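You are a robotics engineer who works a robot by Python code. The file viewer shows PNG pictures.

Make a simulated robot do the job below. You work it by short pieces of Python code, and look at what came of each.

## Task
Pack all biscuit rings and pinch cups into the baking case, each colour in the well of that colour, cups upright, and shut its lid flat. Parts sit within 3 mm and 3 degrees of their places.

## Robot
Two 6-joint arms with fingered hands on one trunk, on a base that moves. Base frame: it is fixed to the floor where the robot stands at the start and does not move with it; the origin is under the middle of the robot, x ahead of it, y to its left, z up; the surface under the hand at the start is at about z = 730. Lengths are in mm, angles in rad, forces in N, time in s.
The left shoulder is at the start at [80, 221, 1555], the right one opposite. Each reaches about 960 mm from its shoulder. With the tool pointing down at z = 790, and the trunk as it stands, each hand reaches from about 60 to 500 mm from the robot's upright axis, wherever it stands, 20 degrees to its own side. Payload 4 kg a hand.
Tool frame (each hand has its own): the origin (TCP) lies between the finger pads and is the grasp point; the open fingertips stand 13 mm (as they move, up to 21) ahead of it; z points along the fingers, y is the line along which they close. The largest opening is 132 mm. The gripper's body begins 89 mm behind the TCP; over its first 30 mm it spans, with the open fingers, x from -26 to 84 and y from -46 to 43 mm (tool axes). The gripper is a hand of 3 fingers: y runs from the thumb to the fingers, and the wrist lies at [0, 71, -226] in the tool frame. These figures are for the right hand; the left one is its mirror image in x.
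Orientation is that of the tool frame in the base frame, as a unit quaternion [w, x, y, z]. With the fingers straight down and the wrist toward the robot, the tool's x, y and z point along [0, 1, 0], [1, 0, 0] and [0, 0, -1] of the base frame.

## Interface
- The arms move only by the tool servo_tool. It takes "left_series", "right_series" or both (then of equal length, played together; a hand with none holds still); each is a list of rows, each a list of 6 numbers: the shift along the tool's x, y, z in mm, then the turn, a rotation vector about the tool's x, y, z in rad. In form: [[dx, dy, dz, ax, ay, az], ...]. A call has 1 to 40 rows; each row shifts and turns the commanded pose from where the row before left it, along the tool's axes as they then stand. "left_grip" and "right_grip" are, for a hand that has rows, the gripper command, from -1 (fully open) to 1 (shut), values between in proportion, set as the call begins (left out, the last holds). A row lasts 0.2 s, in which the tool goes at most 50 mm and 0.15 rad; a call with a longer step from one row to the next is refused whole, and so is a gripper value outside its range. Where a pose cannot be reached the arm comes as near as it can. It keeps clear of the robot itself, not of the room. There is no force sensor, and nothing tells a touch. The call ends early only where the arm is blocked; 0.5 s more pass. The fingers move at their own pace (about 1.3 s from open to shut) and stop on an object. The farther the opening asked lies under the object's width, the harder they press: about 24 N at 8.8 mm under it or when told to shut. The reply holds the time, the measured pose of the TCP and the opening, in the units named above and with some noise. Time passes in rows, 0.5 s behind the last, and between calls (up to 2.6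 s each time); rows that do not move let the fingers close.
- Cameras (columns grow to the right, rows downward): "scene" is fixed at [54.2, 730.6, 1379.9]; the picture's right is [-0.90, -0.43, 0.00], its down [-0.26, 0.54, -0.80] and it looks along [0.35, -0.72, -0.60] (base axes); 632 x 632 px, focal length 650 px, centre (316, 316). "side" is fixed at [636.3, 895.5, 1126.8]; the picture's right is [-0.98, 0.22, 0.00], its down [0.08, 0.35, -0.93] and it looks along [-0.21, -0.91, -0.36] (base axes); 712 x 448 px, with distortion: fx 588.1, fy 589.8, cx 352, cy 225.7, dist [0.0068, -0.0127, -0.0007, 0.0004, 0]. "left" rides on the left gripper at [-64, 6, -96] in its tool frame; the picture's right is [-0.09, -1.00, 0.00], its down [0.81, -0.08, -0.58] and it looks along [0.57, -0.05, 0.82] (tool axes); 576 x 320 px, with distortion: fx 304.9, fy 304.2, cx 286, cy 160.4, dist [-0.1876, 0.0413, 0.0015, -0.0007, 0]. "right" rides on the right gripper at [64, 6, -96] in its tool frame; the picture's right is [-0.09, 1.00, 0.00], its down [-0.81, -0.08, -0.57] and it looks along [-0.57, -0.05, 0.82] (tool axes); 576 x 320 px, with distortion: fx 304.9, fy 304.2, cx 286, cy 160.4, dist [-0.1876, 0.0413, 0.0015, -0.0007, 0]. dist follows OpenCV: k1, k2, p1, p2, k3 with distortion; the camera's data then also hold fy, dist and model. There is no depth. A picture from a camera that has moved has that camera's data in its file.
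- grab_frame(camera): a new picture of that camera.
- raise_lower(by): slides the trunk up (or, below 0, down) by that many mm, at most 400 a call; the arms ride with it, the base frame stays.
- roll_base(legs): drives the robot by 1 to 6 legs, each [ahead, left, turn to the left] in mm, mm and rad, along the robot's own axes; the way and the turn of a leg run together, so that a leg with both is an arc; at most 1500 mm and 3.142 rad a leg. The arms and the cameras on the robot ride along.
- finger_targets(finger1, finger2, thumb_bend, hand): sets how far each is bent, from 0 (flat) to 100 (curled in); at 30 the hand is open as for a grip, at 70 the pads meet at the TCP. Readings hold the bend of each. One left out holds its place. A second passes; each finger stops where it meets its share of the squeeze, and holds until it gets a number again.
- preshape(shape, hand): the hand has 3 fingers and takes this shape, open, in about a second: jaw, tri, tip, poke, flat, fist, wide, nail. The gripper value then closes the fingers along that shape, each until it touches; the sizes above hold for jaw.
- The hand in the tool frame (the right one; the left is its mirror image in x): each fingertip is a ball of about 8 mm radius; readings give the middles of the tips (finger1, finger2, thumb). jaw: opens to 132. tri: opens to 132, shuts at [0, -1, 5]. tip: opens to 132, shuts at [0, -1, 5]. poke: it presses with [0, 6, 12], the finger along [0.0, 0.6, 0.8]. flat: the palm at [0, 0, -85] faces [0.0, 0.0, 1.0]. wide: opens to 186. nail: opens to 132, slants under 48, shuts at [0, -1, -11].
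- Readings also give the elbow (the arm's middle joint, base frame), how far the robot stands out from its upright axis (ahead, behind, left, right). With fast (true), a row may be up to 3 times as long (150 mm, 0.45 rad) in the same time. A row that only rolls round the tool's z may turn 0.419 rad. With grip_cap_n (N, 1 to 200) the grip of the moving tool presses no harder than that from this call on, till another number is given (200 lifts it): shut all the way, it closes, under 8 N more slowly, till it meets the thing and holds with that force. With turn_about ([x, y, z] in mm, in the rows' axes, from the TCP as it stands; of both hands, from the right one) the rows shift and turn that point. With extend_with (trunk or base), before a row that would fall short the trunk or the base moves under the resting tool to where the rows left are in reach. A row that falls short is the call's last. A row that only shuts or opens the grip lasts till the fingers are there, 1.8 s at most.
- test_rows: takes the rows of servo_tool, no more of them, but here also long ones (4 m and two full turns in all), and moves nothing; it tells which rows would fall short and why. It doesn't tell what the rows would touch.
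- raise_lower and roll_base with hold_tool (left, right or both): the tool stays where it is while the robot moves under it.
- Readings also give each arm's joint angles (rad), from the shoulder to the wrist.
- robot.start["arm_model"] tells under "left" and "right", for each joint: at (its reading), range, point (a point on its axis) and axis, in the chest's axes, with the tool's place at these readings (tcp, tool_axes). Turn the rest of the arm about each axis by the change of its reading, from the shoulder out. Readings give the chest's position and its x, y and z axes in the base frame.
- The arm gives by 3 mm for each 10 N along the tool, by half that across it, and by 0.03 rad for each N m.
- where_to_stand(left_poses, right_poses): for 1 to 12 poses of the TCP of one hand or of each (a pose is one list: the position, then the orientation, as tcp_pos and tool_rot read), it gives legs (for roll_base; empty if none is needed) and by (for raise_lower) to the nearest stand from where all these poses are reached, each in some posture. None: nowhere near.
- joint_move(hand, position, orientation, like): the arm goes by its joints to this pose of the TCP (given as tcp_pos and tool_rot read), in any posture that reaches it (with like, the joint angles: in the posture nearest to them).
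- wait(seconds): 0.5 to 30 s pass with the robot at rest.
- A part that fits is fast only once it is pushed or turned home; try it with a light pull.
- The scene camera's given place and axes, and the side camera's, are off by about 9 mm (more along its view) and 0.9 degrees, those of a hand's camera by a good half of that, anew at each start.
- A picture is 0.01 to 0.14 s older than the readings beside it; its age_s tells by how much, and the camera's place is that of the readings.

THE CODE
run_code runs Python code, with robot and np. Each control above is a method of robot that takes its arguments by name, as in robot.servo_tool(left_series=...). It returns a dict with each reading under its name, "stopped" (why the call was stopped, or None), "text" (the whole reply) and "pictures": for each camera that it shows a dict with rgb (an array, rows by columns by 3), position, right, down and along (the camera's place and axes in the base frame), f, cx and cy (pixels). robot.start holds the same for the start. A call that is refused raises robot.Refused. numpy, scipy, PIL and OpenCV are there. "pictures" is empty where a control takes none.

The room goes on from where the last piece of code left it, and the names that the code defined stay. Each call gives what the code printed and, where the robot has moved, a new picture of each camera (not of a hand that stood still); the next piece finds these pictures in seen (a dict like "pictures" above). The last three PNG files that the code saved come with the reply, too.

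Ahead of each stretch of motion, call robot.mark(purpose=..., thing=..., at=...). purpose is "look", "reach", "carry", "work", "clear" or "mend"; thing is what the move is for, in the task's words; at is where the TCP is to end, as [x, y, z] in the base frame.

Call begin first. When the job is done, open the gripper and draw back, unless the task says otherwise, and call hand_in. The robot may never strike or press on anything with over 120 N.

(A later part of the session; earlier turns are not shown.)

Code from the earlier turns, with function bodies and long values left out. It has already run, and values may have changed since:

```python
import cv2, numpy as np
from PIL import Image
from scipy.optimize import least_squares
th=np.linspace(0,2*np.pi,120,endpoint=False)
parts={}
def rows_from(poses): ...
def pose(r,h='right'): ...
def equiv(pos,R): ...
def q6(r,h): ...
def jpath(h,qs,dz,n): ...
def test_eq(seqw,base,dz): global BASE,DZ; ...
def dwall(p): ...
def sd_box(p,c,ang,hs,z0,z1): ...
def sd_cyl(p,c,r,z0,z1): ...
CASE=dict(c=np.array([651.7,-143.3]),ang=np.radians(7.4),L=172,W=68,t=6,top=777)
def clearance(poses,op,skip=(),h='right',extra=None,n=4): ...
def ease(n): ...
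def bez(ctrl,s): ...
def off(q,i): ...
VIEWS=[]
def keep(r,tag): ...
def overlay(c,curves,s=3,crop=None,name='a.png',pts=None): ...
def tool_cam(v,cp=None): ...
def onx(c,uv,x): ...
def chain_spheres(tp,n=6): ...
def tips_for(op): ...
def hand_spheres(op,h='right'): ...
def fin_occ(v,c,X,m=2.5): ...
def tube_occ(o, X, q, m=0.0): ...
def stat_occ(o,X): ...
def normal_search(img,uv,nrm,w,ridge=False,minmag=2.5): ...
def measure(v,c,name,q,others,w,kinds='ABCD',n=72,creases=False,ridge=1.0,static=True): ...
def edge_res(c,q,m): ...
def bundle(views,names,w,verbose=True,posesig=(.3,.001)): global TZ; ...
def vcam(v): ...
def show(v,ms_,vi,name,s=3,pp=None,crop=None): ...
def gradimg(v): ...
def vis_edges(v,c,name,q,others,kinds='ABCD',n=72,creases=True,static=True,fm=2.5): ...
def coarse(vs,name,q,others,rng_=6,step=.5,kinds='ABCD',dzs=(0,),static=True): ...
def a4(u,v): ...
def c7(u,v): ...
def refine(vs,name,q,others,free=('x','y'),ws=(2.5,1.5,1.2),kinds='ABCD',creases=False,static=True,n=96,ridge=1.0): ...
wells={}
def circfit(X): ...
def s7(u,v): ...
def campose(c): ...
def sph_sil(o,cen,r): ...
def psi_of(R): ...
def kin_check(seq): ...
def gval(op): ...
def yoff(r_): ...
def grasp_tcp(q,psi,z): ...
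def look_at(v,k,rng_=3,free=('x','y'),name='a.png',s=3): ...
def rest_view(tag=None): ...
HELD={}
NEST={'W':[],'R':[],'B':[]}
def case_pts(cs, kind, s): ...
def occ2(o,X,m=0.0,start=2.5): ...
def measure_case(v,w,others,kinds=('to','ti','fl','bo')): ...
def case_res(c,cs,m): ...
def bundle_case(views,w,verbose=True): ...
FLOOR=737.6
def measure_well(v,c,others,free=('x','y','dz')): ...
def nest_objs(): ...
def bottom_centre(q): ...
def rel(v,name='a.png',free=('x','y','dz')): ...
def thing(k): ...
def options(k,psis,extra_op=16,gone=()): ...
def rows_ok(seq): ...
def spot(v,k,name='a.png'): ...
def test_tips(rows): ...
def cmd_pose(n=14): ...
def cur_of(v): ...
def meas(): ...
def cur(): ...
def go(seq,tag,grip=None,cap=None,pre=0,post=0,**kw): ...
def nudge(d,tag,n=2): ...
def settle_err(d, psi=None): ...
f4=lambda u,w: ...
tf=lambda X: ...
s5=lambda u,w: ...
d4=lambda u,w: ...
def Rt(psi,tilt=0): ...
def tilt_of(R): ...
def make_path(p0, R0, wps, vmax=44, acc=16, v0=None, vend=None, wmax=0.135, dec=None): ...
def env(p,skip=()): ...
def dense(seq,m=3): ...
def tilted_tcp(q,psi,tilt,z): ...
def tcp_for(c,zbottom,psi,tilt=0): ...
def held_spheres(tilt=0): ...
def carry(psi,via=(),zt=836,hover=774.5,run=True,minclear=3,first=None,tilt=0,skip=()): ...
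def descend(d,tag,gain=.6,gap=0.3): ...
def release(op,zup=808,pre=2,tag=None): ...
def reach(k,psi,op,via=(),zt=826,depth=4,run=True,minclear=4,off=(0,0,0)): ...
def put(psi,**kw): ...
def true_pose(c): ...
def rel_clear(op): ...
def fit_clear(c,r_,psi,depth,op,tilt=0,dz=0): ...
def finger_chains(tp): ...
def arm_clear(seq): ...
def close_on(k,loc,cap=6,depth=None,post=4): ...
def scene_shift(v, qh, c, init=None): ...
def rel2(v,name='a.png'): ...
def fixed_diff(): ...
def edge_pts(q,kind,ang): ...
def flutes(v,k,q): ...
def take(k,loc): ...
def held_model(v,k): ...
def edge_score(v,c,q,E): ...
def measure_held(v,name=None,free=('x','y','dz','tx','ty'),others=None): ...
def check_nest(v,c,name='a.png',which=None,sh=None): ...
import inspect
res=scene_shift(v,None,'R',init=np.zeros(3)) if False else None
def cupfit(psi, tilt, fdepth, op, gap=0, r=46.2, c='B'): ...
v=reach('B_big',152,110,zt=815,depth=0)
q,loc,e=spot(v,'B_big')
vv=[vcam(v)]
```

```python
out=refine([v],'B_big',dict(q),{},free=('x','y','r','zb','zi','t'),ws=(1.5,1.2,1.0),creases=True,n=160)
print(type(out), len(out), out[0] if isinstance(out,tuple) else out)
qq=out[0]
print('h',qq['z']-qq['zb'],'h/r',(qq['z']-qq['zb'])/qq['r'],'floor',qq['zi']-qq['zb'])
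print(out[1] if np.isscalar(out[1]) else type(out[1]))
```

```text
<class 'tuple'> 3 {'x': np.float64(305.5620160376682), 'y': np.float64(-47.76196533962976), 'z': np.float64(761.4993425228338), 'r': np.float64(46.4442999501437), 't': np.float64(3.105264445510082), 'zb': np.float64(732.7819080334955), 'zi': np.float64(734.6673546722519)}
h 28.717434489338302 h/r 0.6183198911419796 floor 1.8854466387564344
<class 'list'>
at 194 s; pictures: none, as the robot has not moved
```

```python
parts['B_big'].update(t=3.0,z=730+29.2,zb=730.0,zi=732.5)
v=close_on('B_big',loc,cap=7,depth=0.3,post=4)
print(HELD)
```

```text
[grip B_big] rows 5 cmd [308.7 -47.6 761.1] cam-cmd [-2.5 -1.2 -1.1] read-cmd [-2.5  0.6 -0.4] rot [ 1.   0.6 -0.4] open 85.3 base [39.5, 11.8, 0.241] chest 1344.9 t 195.1
held B_big rim [304.7 -48.  760.9] tilt deg [-0.6  0. ] in tool [ 0.   1.7 -0.9] fit 0.23 n 237
 tips [[12.1, 51.2, 4.6], [-12.1, 51.8, 5.6], [0.0, -52.7, 4.6]]
{'k': 'B_big', 'q': {'x': np.float64(305.73600036454525), 'y': np.float64(-49.40258707212681), 'z': 759.2, 'r': 46.4, 't': 3.0, 'zb': 730.0, 'zi': 732.5}, 'loc': array([ 0.00186411,  1.68300336, -0.87154407]), 'h': 29.200000000000045, 'psi0': np.float64(152.0)}
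at 195 s; pictures: scene, right, side
```

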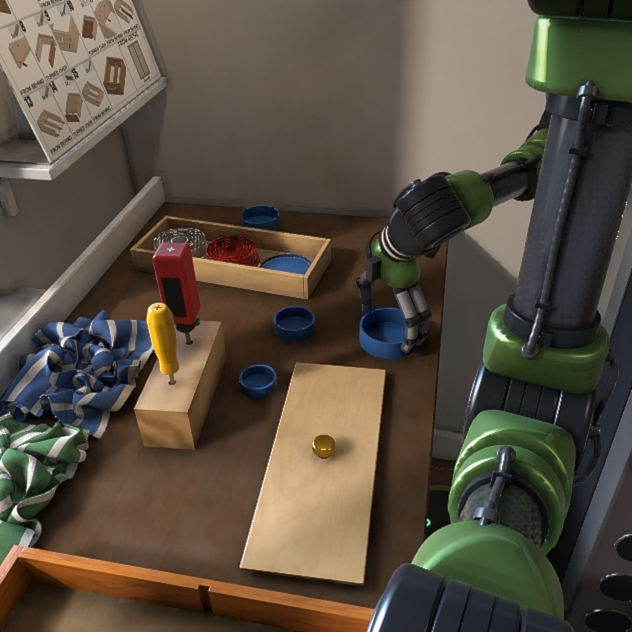

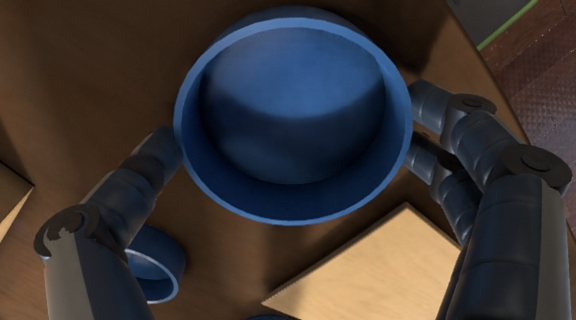

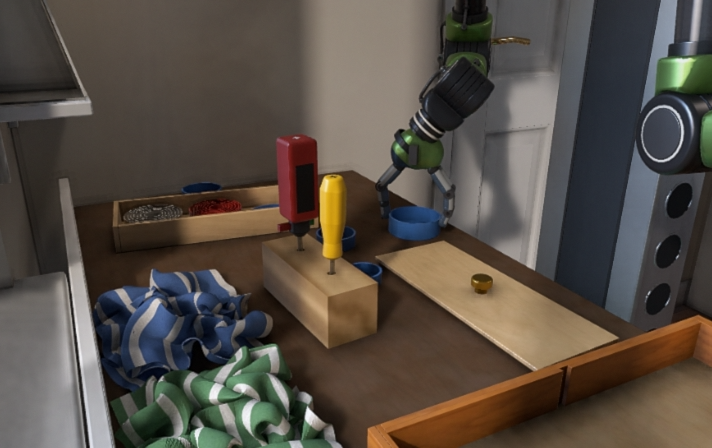

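```python
HELD['q'].update(r=46.05,z=759.7); HELD['h']=29.7
qh=measure_held(v,name='a.png')
print(HELD['loc'])
r_=carry(140.5,zt=836,hover=748.5,run=False,minclear=1)
print(arm_clear(r_)); print(np.round([s[0] for s in r_],1))
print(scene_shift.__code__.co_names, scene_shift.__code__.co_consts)
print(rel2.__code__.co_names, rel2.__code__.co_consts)
```

```text
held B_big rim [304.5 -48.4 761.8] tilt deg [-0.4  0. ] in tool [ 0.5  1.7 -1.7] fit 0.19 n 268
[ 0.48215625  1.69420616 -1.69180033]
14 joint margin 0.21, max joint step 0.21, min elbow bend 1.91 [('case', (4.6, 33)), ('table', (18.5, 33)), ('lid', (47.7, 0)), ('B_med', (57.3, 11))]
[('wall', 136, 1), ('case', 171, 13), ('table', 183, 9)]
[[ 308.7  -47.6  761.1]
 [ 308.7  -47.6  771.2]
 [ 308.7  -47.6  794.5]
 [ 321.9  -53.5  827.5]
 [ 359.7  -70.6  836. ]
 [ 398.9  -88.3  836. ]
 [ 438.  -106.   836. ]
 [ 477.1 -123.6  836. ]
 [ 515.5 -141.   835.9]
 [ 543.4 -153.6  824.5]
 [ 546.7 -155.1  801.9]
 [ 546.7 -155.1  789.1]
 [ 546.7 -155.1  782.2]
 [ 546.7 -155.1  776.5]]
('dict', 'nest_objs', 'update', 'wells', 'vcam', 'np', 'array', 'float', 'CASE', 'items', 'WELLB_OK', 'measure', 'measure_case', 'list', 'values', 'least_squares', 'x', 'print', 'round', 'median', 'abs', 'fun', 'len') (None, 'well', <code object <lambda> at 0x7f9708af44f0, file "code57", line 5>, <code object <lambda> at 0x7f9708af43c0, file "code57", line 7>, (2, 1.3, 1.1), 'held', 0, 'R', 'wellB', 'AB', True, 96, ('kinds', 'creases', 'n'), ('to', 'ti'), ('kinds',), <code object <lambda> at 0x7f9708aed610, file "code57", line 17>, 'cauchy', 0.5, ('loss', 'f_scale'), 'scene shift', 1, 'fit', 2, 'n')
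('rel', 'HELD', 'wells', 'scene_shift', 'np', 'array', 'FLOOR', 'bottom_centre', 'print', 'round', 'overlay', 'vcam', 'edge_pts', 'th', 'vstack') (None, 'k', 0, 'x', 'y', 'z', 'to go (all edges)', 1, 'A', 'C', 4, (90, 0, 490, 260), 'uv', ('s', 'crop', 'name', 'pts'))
at 195 s; pictures: scene, side
```

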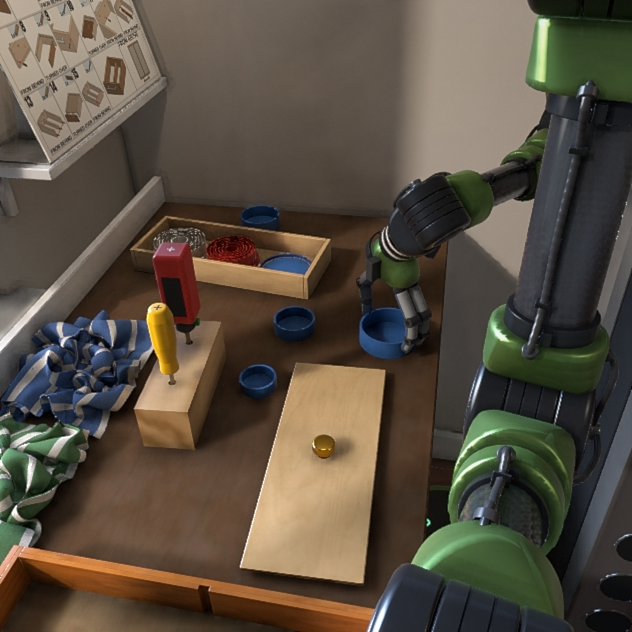

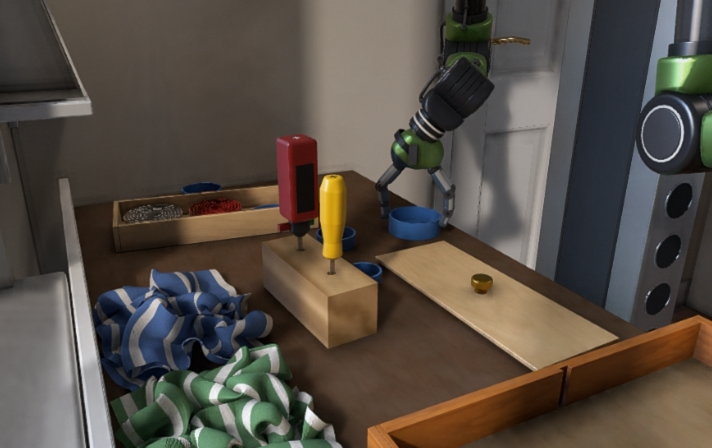

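```python
v=carry(140.5,zt=836,hover=749.5,minclear=1)
def rel3(v,name='a.png',init=None,extra_ws=None):
    c=HELD['k'][0]
    qh=measure_held(v)
    res=scene_shift(v,qh,c,init=np.zeros(3) if init is None else np.array(init,float))
    sh=np.array(res[0]); w=wells[c]
    bc=bottom_centre(qh)
    d=np.array([w['x'],w['y'],FLOOR])+sh-bc
    print('to go (case edges)',d.round(1),' rim off',np.round([w['x']+sh[0]-qh['x'],w['y']+sh[1]-qh['y']],1))
    return d,qh,res
d,qh,res=rel3(v)
print([type(x) for x in res],len(res))
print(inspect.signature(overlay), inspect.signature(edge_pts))
```

```text
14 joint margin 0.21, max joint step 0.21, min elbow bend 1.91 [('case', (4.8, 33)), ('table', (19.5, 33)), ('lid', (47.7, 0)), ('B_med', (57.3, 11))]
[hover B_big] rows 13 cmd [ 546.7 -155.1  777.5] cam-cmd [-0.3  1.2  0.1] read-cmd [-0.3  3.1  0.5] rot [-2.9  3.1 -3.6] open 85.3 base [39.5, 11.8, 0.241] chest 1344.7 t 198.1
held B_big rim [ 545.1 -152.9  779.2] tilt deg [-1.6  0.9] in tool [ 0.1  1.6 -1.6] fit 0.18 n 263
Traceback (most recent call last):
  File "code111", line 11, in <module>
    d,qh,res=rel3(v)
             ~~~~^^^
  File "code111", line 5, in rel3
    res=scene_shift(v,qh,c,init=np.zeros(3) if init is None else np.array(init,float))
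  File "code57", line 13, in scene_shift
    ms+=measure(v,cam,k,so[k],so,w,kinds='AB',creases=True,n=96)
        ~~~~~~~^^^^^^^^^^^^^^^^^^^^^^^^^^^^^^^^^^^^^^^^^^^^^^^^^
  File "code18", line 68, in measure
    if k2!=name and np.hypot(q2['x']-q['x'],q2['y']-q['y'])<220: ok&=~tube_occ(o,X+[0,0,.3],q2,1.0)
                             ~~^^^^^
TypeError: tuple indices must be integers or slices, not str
at 198 s; pictures: scene, right, side
```

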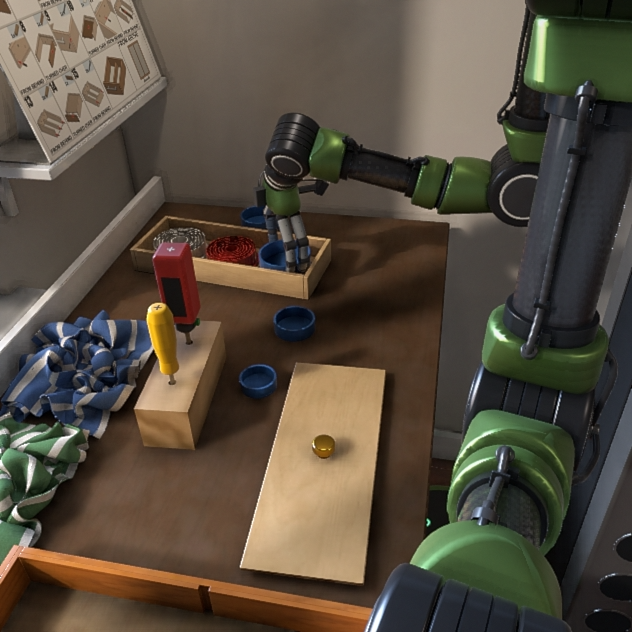

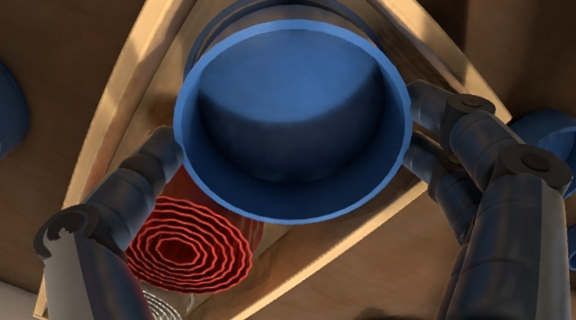

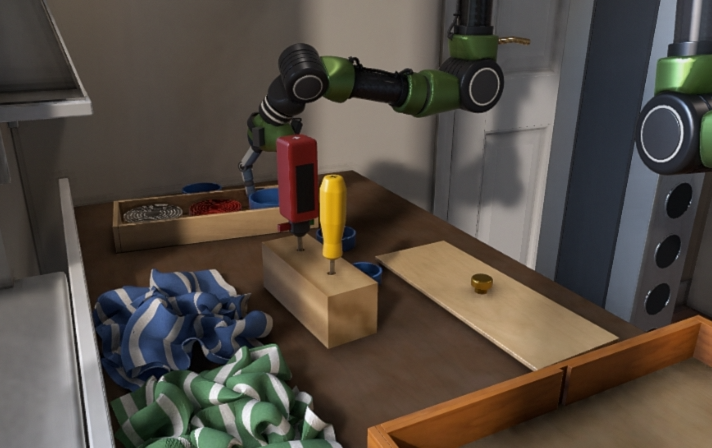

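```python
def scene_fit(v,qh,init=(0,0,0),use=('R','W','B','wellB','wellR','case'),ws=(2.5,1.6,1.2,1.1),rot=False):
    objs=dict(nest_objs());objs.update({'well'+k:wells[k] for k in wells});cam=vcam(v)
    def S_(q,s):
        o=dict(q,x=q['x']+s[0],y=q['y']+s[1],z=q['z']+s[2],zb=q['zb']+s[2])
        if 'zi' in q: o['zi']=q['zi']+s[2]
        return o
    sh=np.array(init,float);C0=dict(CASE)
    Cs=lambda s:dict(C0,c=C0['c']+s[:2],top=C0['top']+s[2],floor=C0['floor']+s[2],zb=C0['zb']+s[2])
    for w in ws:
        ms=[];so={k:S_(q,sh) for k,q in objs.items()}
        if qh is not None: so['held']=qh
        for k in objs:
            if not (k in use or (k[0] in use and not k.startswith('well'))): continue
            if k[0] in 'RW' and w>2: continue
            ms+=measure(v,cam,k,so[k],so,w,kinds='AB',creases=True,n=(144 if k[0] in 'wB' else 40))
        if 'case' in use:
            CASE.update(Cs(sh))
            try: ms+=measure_case(v,w,list(so.values()),kinds=('to','ti'))
            finally: CASE.update(C0)
        if not ms: continue
        f=lambda s:np.concatenate([case_res(cam,Cs(s),m) if m['name']=='case' else edge_res(cam,S_(objs[m['name']],s),m) for m in ms])
        s=least_squares(f,sh,loss='cauchy',f_scale=.5);sh=s.x
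    cnt={}
    for m in ms: kk=m['name'] if m['name'][0] in 'wc' else m['name'][0]; cnt[kk]=cnt.get(kk,0)+len(m['uv'])
    print('scene shift',sh.round(2),'fit',np.median(np.abs(s.fun)).round(2),cnt);return sh,ms
def rel3(v,name='a.png',init=(0,0,0),**kw):
    c=HELD['k'][0];w=wells[c]
    qh,mh=measure_held(v)
    sh,ms=scene_fit(v,qh,init,**kw)
    d=np.array([w['x'],w['y'],FLOOR+HELD.get('up',0)])+sh-bottom_centre(qh)
    print('to go (bottom)',d.round(1),' rim',np.round([w['x']+sh[0]-qh['x'],w['y']+sh[1]-qh['y']],1))
    if name: overlay(vcam(v),[edge_pts(qh,'A',th),edge_pts(qh,'C',th)],s=3,name=name,pts=np.vstack([m['uv'] for m in ms+mh]))
    return d,qh,sh
v=VIEWS[-1]
d,qh,sh=rel3(v)
scene_fit(v,qh,sh,use=('case',)); scene_fit(v,qh,sh,use=('case','wellB')); scene_fit(v,qh,sh,use=('R','wellB'));
```

```text
held B_big rim [ 545.1 -152.9  779.2] tilt deg [-1.6  0.9] in tool [ 0.1  1.6 -1.6] fit 0.17 n 263
scene shift [ 0.07 -0.47  0.09] fit 0.27 {'W': 1, 'R': 387, 'wellB': 72, 'wellR': 18, 'case': 120}
to go (bottom) [  1.1  -2.1 -11.8]  rim [ 0.6 -2.9]
scene shift [ 0.05 -0.36  0.12] fit 0.22 {'case': 124}
scene shift [-0.03 -0.41  0.05] fit 0.21 {'wellB': 74, 'case': 118}
scene shift [ 0.06 -0.54  0.11] fit 0.28 {'R': 387, 'wellB': 73}
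at 198 s; pictures: a.png
```

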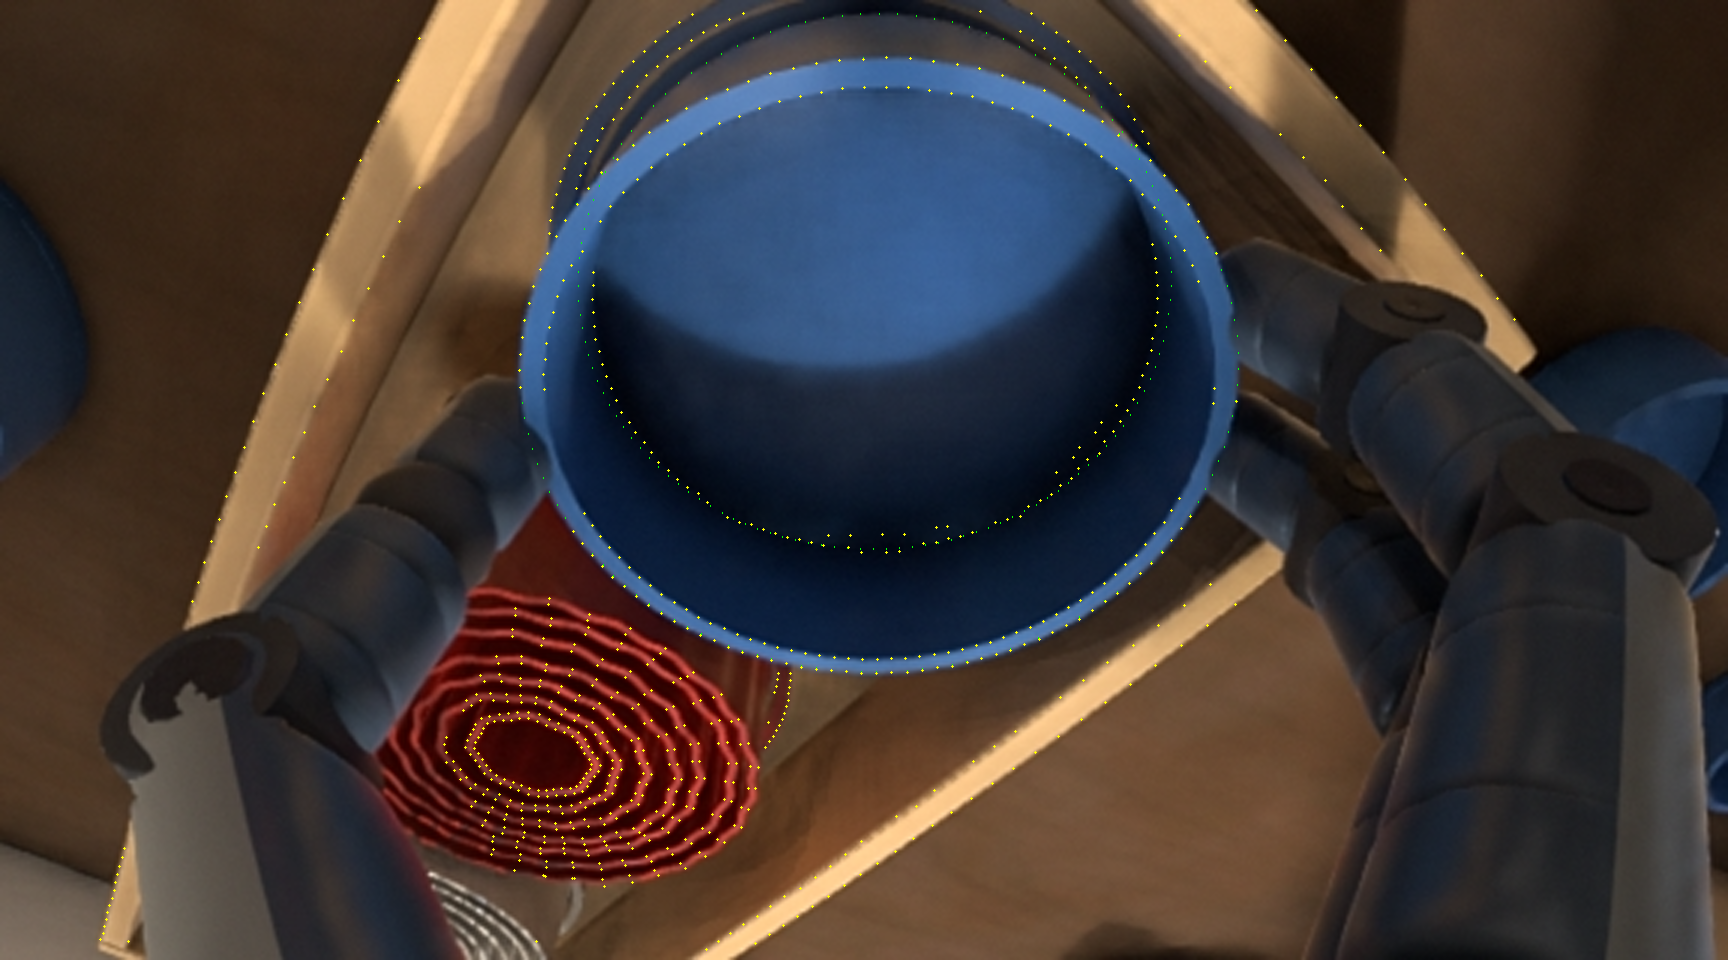

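```python
v=nudge(np.array([0.9,-2.2,-2.2]),'align B_big')
d,qh,sh=rel3(v)
```

```text
[align B_big] rows 2 cmd [ 547.6 -157.3  775.3] cam-cmd [-0.6  0.1 -0.2] read-cmd [-0.3  0.5  0.4] rot [-2.4  0.6 -3.6] open 85.3 base [39.5, 11.8, 0.243] chest 1344.7 t 198.8
held B_big rim [ 545.7 -156.2  776.7] tilt deg [-1.6  0.7] in tool [ 0.1  1.6 -1.6] fit 0.17 n 266
scene shift [-0.52 -0.21  0.22] fit 0.28 {'W': 5, 'R': 437, 'wellB': 61, 'wellR': 23, 'case': 93}
to go (bottom) [-0.2  1.4 -9.2]  rim [-0.6  0.6]
at 199 s; pictures: scene, right, side, a.png
```

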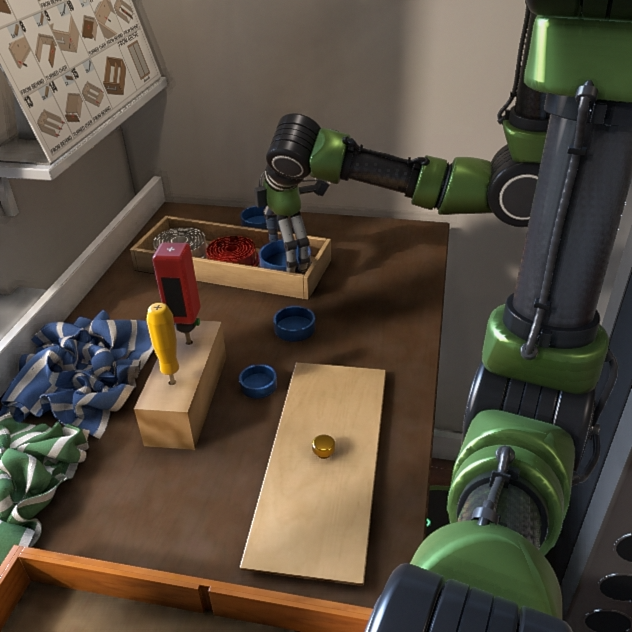

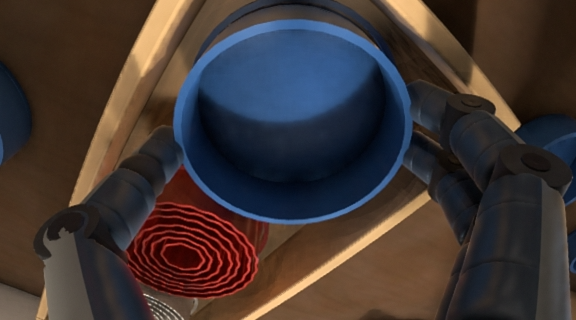

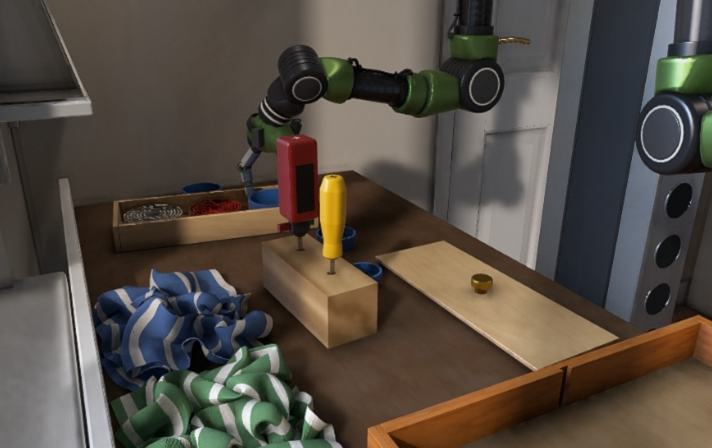

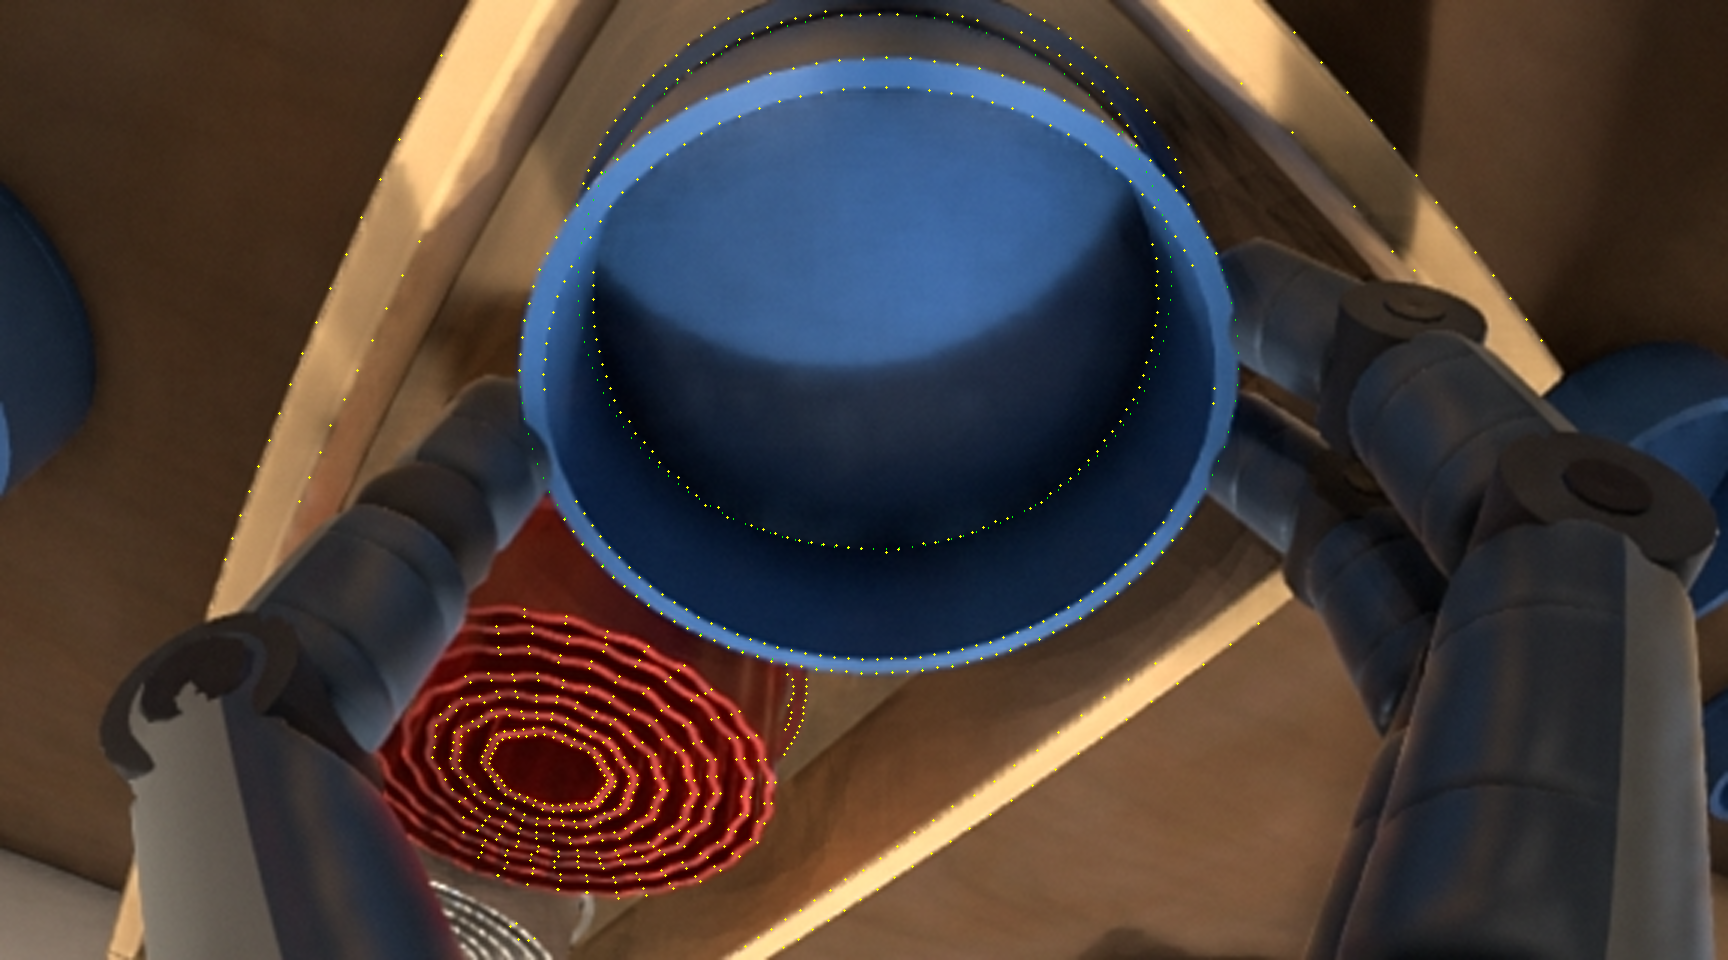

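```python
p,R=cur()
dd=np.array([-0.2,0.7,0])
v=go([(p,R),(p+dd+[0,0,-1.2],R),(p+dd+[0,0,-4],R),(p+dd+[0,0,-6.6],R)],'in B_big')
d,qh,sh=rel3(v)
print(fixed_diff())
```

```text
[in B_big] rows 3 cmd [ 547.4 -156.6  768.7] cam-cmd [-1.5  0.9  1. ] read-cmd [-1.6  2.1  1.4] rot [-3.1  1.3 -4.6] open 85.2 base [39.5, 11.8, 0.241] chest 1344.7 t 199.8
held B_big rim [ 544.7 -154.7  771.2] tilt deg [-1.6  0.8] in tool [ 0.1  1.6 -1.6] fit 0.17 n 263
scene shift [-0.79  0.63  0.29] fit 0.28 {'R': 393, 'wellB': 67, 'wellR': 26, 'case': 93}
to go (bottom) [ 0.6  0.7 -3.7]  rim [ 0.2 -0.1]
case moved by [-0.01 -0.01 -0.01]
None
at 200 s; pictures: scene, right, side, a.png
```

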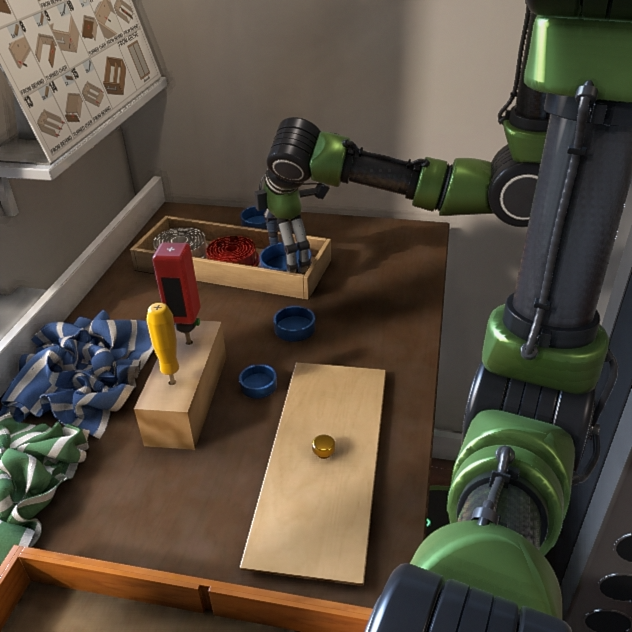

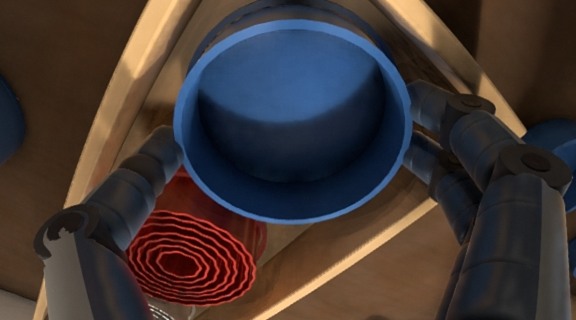

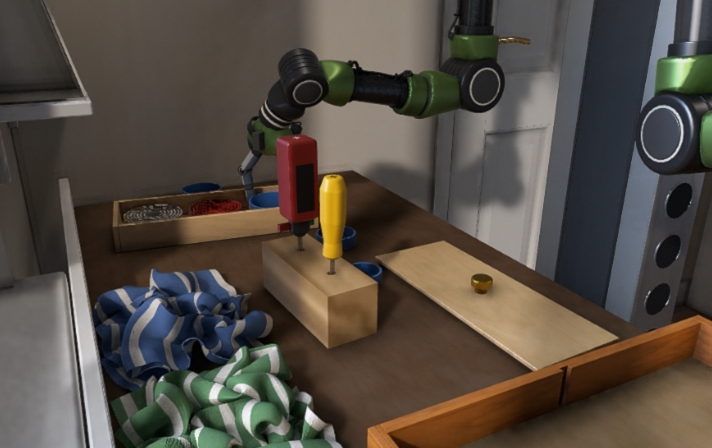

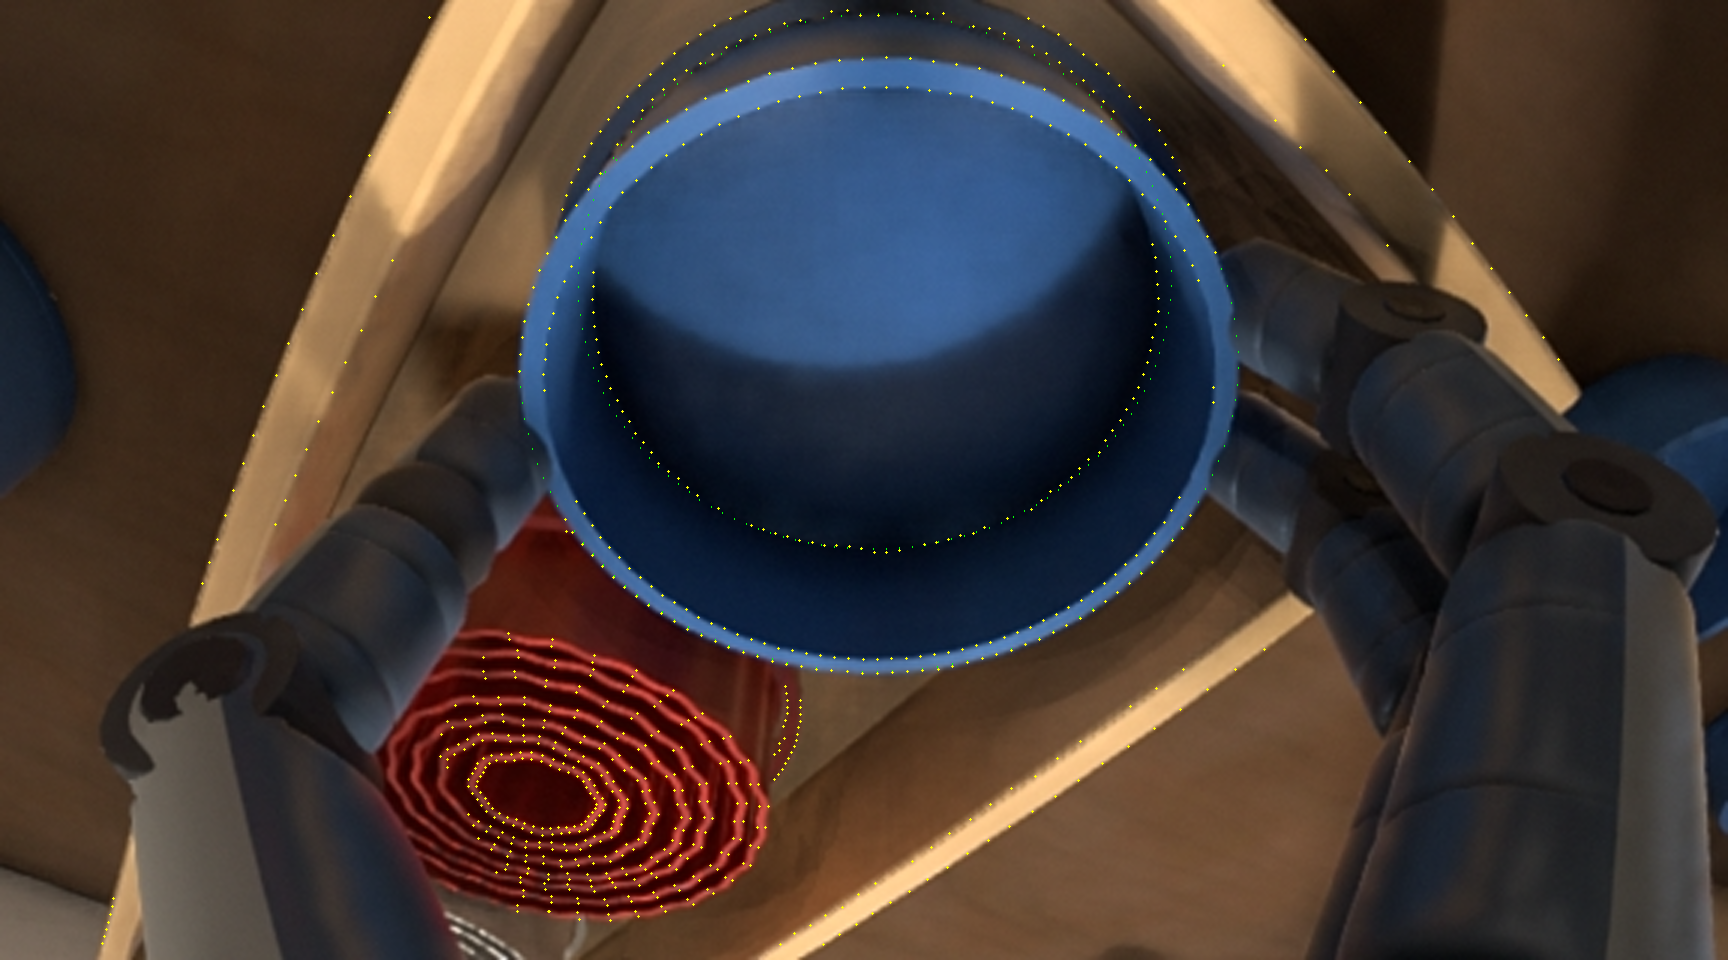

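```python
v=nudge(np.array([0.2,0,-2.0]),'seat B_big',n=1)
d,qh,sh=rel3(v,name=None)
assert d[2]>-3 and np.hypot(*d[:2])<1.8
v=release(94)
sh,ms=scene_fit(v,NEST['B'][0],use=('R','W','case','wellR'))
print(check_nest(v,'B',sh=sh))
fixed_diff()
```

```text
[seat B_big] rows 1 cmd [ 547.6 -156.6  766.7] cam-cmd [-0.8 -0.6  1.1] read-cmd [-0.2  1.5  2. ] rot [-1.8  2.  -4.4] open 85.2 base [39.5, 11.8, 0.241] chest 1344.7 t 200.2
held B_big rim [ 545.4 -156.4  769.5] tilt deg [-0.4 -0.1] in tool [ 0.2  1.7 -1.7] fit 0.2 n 262
scene shift [-0.68 -0.55 -0.43] fit 0.3 {'R': 391, 'wellB': 67, 'wellR': 29, 'case': 98}
to go (bottom) [-0.5  0.6 -2.6]  rim [-0.5  0.4]
[left B_big] rows 6 cmd [ 547.6 -156.6  808. ] cam-cmd [-1.  -0.8  0.8] read-cmd [1.4 1.8 1.3] rot [-2.8  0.1 -4.1] open 94.9 base [39.5, 11.8, 0.241] chest 1344.7 t 202.5
scene shift [-0.91 -0.83  0.55] fit 0.29 {'W': 176, 'R': 468, 'wellR': 69, 'case': 134}
  B_big off centre [2.3 1.3] fit 0.36 | z free: off [2.2 1.2 0.3] 0.37
2.6225666712025735
case moved by [ 0.01  0.05 -0.03]
at 202 s; pictures: scene, right, side, a.png
```

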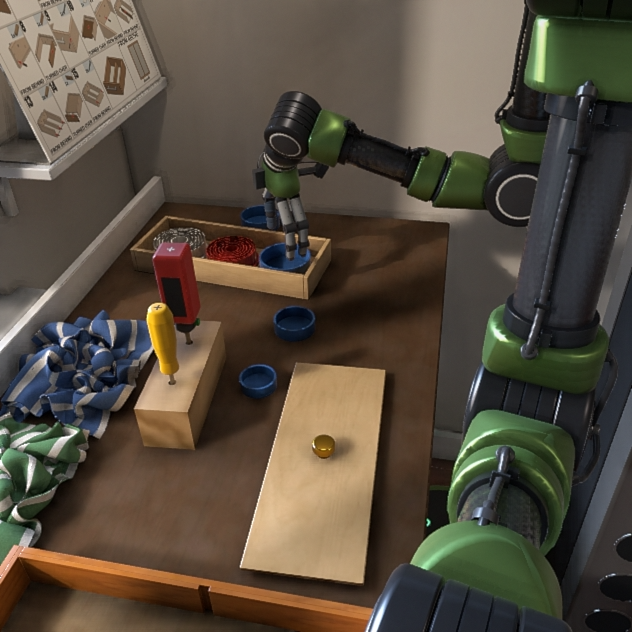

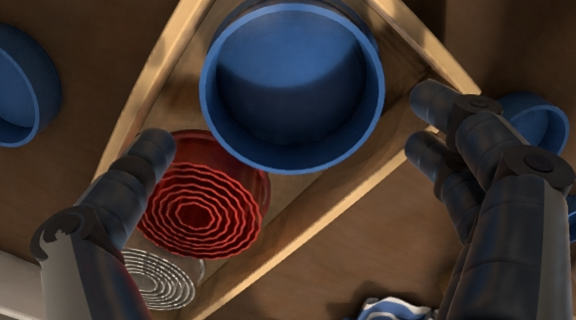

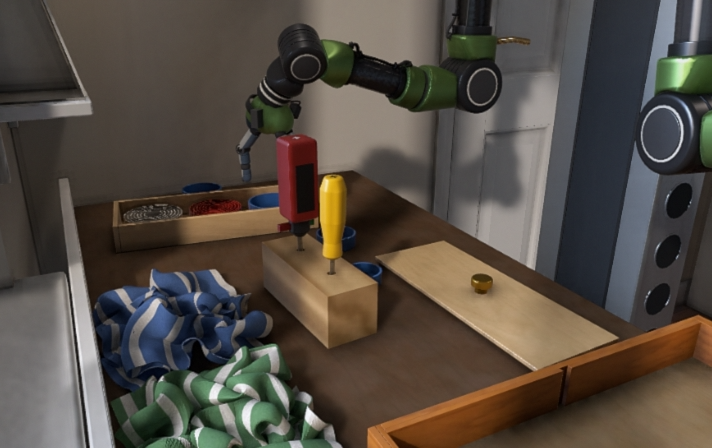

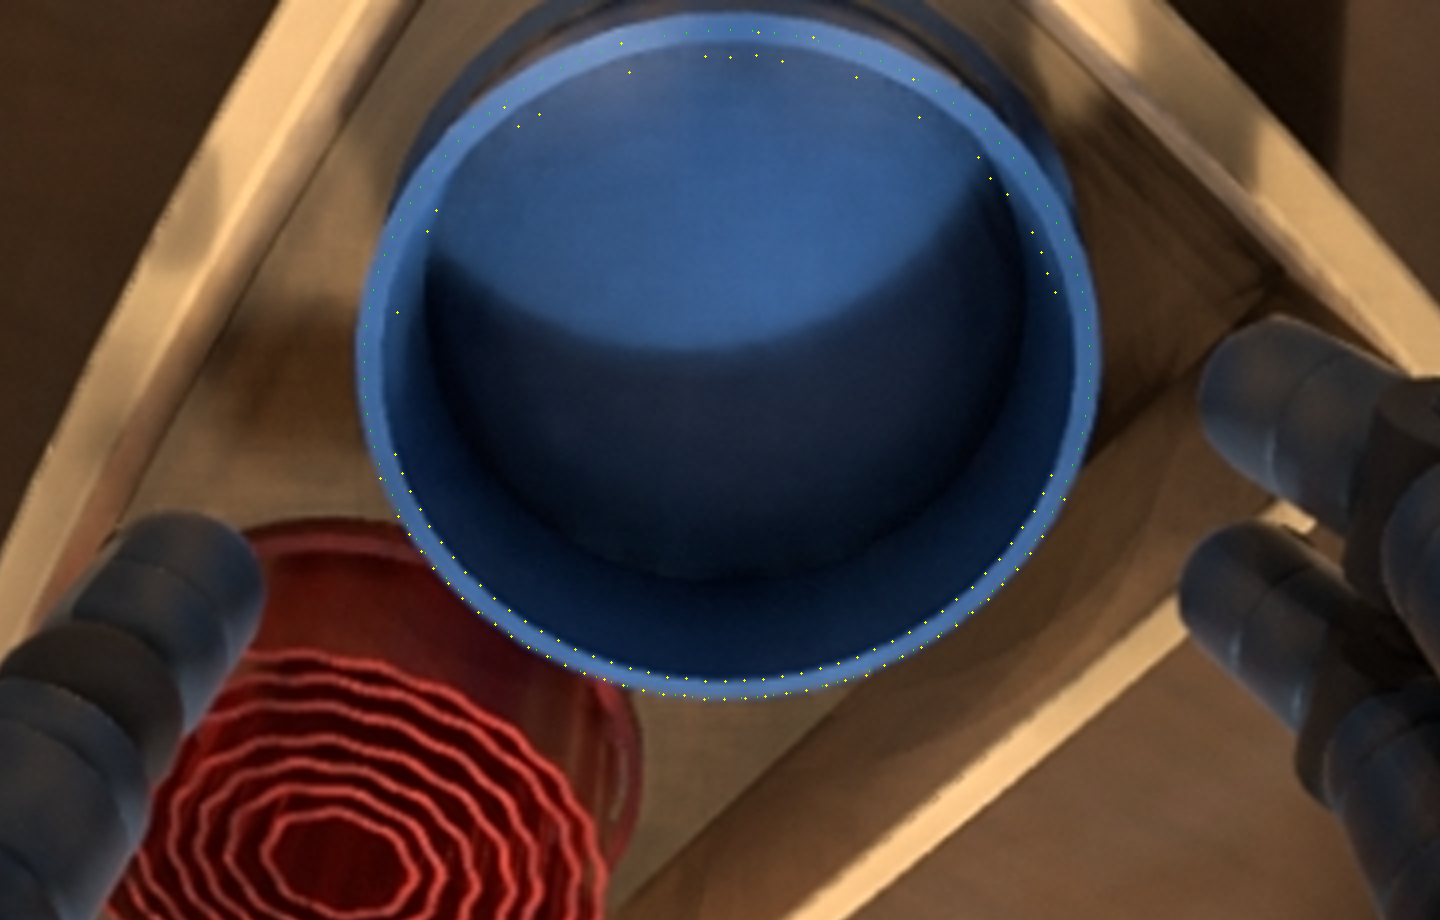

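```python
vA=VIEWS[-1]; vB=VIEWS[-2]
shA=np.array([-0.91,-0.83,0.55]); shB=np.array([-0.68,-0.55,-0.43])
w=wells['B']
for r_ in (46.05,46.5,47.0):
    row=[]
    for vv,s_ in ((vA,shA),(vB,shB)):
        q0=dict(x=w['x']+s_[0],y=w['y']+s_[1],z=769.9+s_[2]-(r_-46.05)*2.3,r=r_,t=3.0,zb=FLOOR,tx=0.,ty=0.)
        q1=coarse([vv],'n',q0,{},2,step=.4,kinds='AB',dzs=(-2,-1,0,1,2),static=False)
        q1,m_,e=refine([vv],'n',q1,{},free=('x','y','dz','t'),ws=(1.5,1.2,1.0),kinds='AB',creases=True,n=160,static=False)
        q2,m2,e2=refine([vv],'n',q1,{},free=('x','y','dz','t','tx','ty'),ws=(1.2,1.0),kinds='AB',creases=True,n=160,static=False)
        print(r_,vv['tag'],'off',np.round([q1['x']-s_[0]-w['x'],q1['y']-s_[1]-w['y']],2),'z',round(q1['z']-s_[2],2),'t',round(q1['t'],2),'fit',round(e,2),'| tilt',np.degrees([q2['tx'],q2['ty']]).round(1),round(q2['z']-s_[2],2),round(e2,2))
        if vv is vA and r_==46.5: overlay(vcam(vv),[edge_pts(q1,'A',th)],s=4,crop=(110,0,470,230),name='a.png',pts=np.vstack([m['uv'] for m in m_]))
sc=robot.grab_frame(camera='scene')['pictures']['scene']; sd=robot.grab_frame(camera='side')['pictures']['side']
Image.fromarray(cv2.resize(sc['rgb'][205:305,125:345],None,fx=7,fy=7,interpolation=cv2.INTER_CUBIC)).save('b.png')
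Image.fromarray(cv2.resize(sd['rgb'][170:260,100:300],None,fx=7,fy=7,interpolation=cv2.INTER_CUBIC)).save('c.png')
```

```text
46.05 left B_big off [ 0.56 -0.35] z 770.19 t 3.13 fit 0.1 | tilt [-0.1 -0.2] 770.15 0.1
46.05 seat B_big off [ 0.49 -0.49] z 769.88 t 3.09 fit 0.15 | tilt [-0.3 -0.1] 770.01 0.11
46.5 left B_big off [0.98 0.1 ] z 768.84 t 3.16 fit 0.1 | tilt [-0.1 -0.2] 768.8 0.1
46.5 seat B_big off [ 0.91 -0.04] z 768.91 t 3.12 fit 0.15 | tilt [-0.3 -0.1] 769.05 0.12
47.0 left B_big off [1.44 0.59] z 767.33 t 3.2 fit 0.11 | tilt [-0.1 -0.2] 767.3 0.1
47.0 seat B_big off [1.36 0.46] z 767.84 t 3.15 fit 0.15 | tilt [-0.3 -0.1] 767.97 0.12
at 202 s; pictures: a.png, b.png, c.png
```

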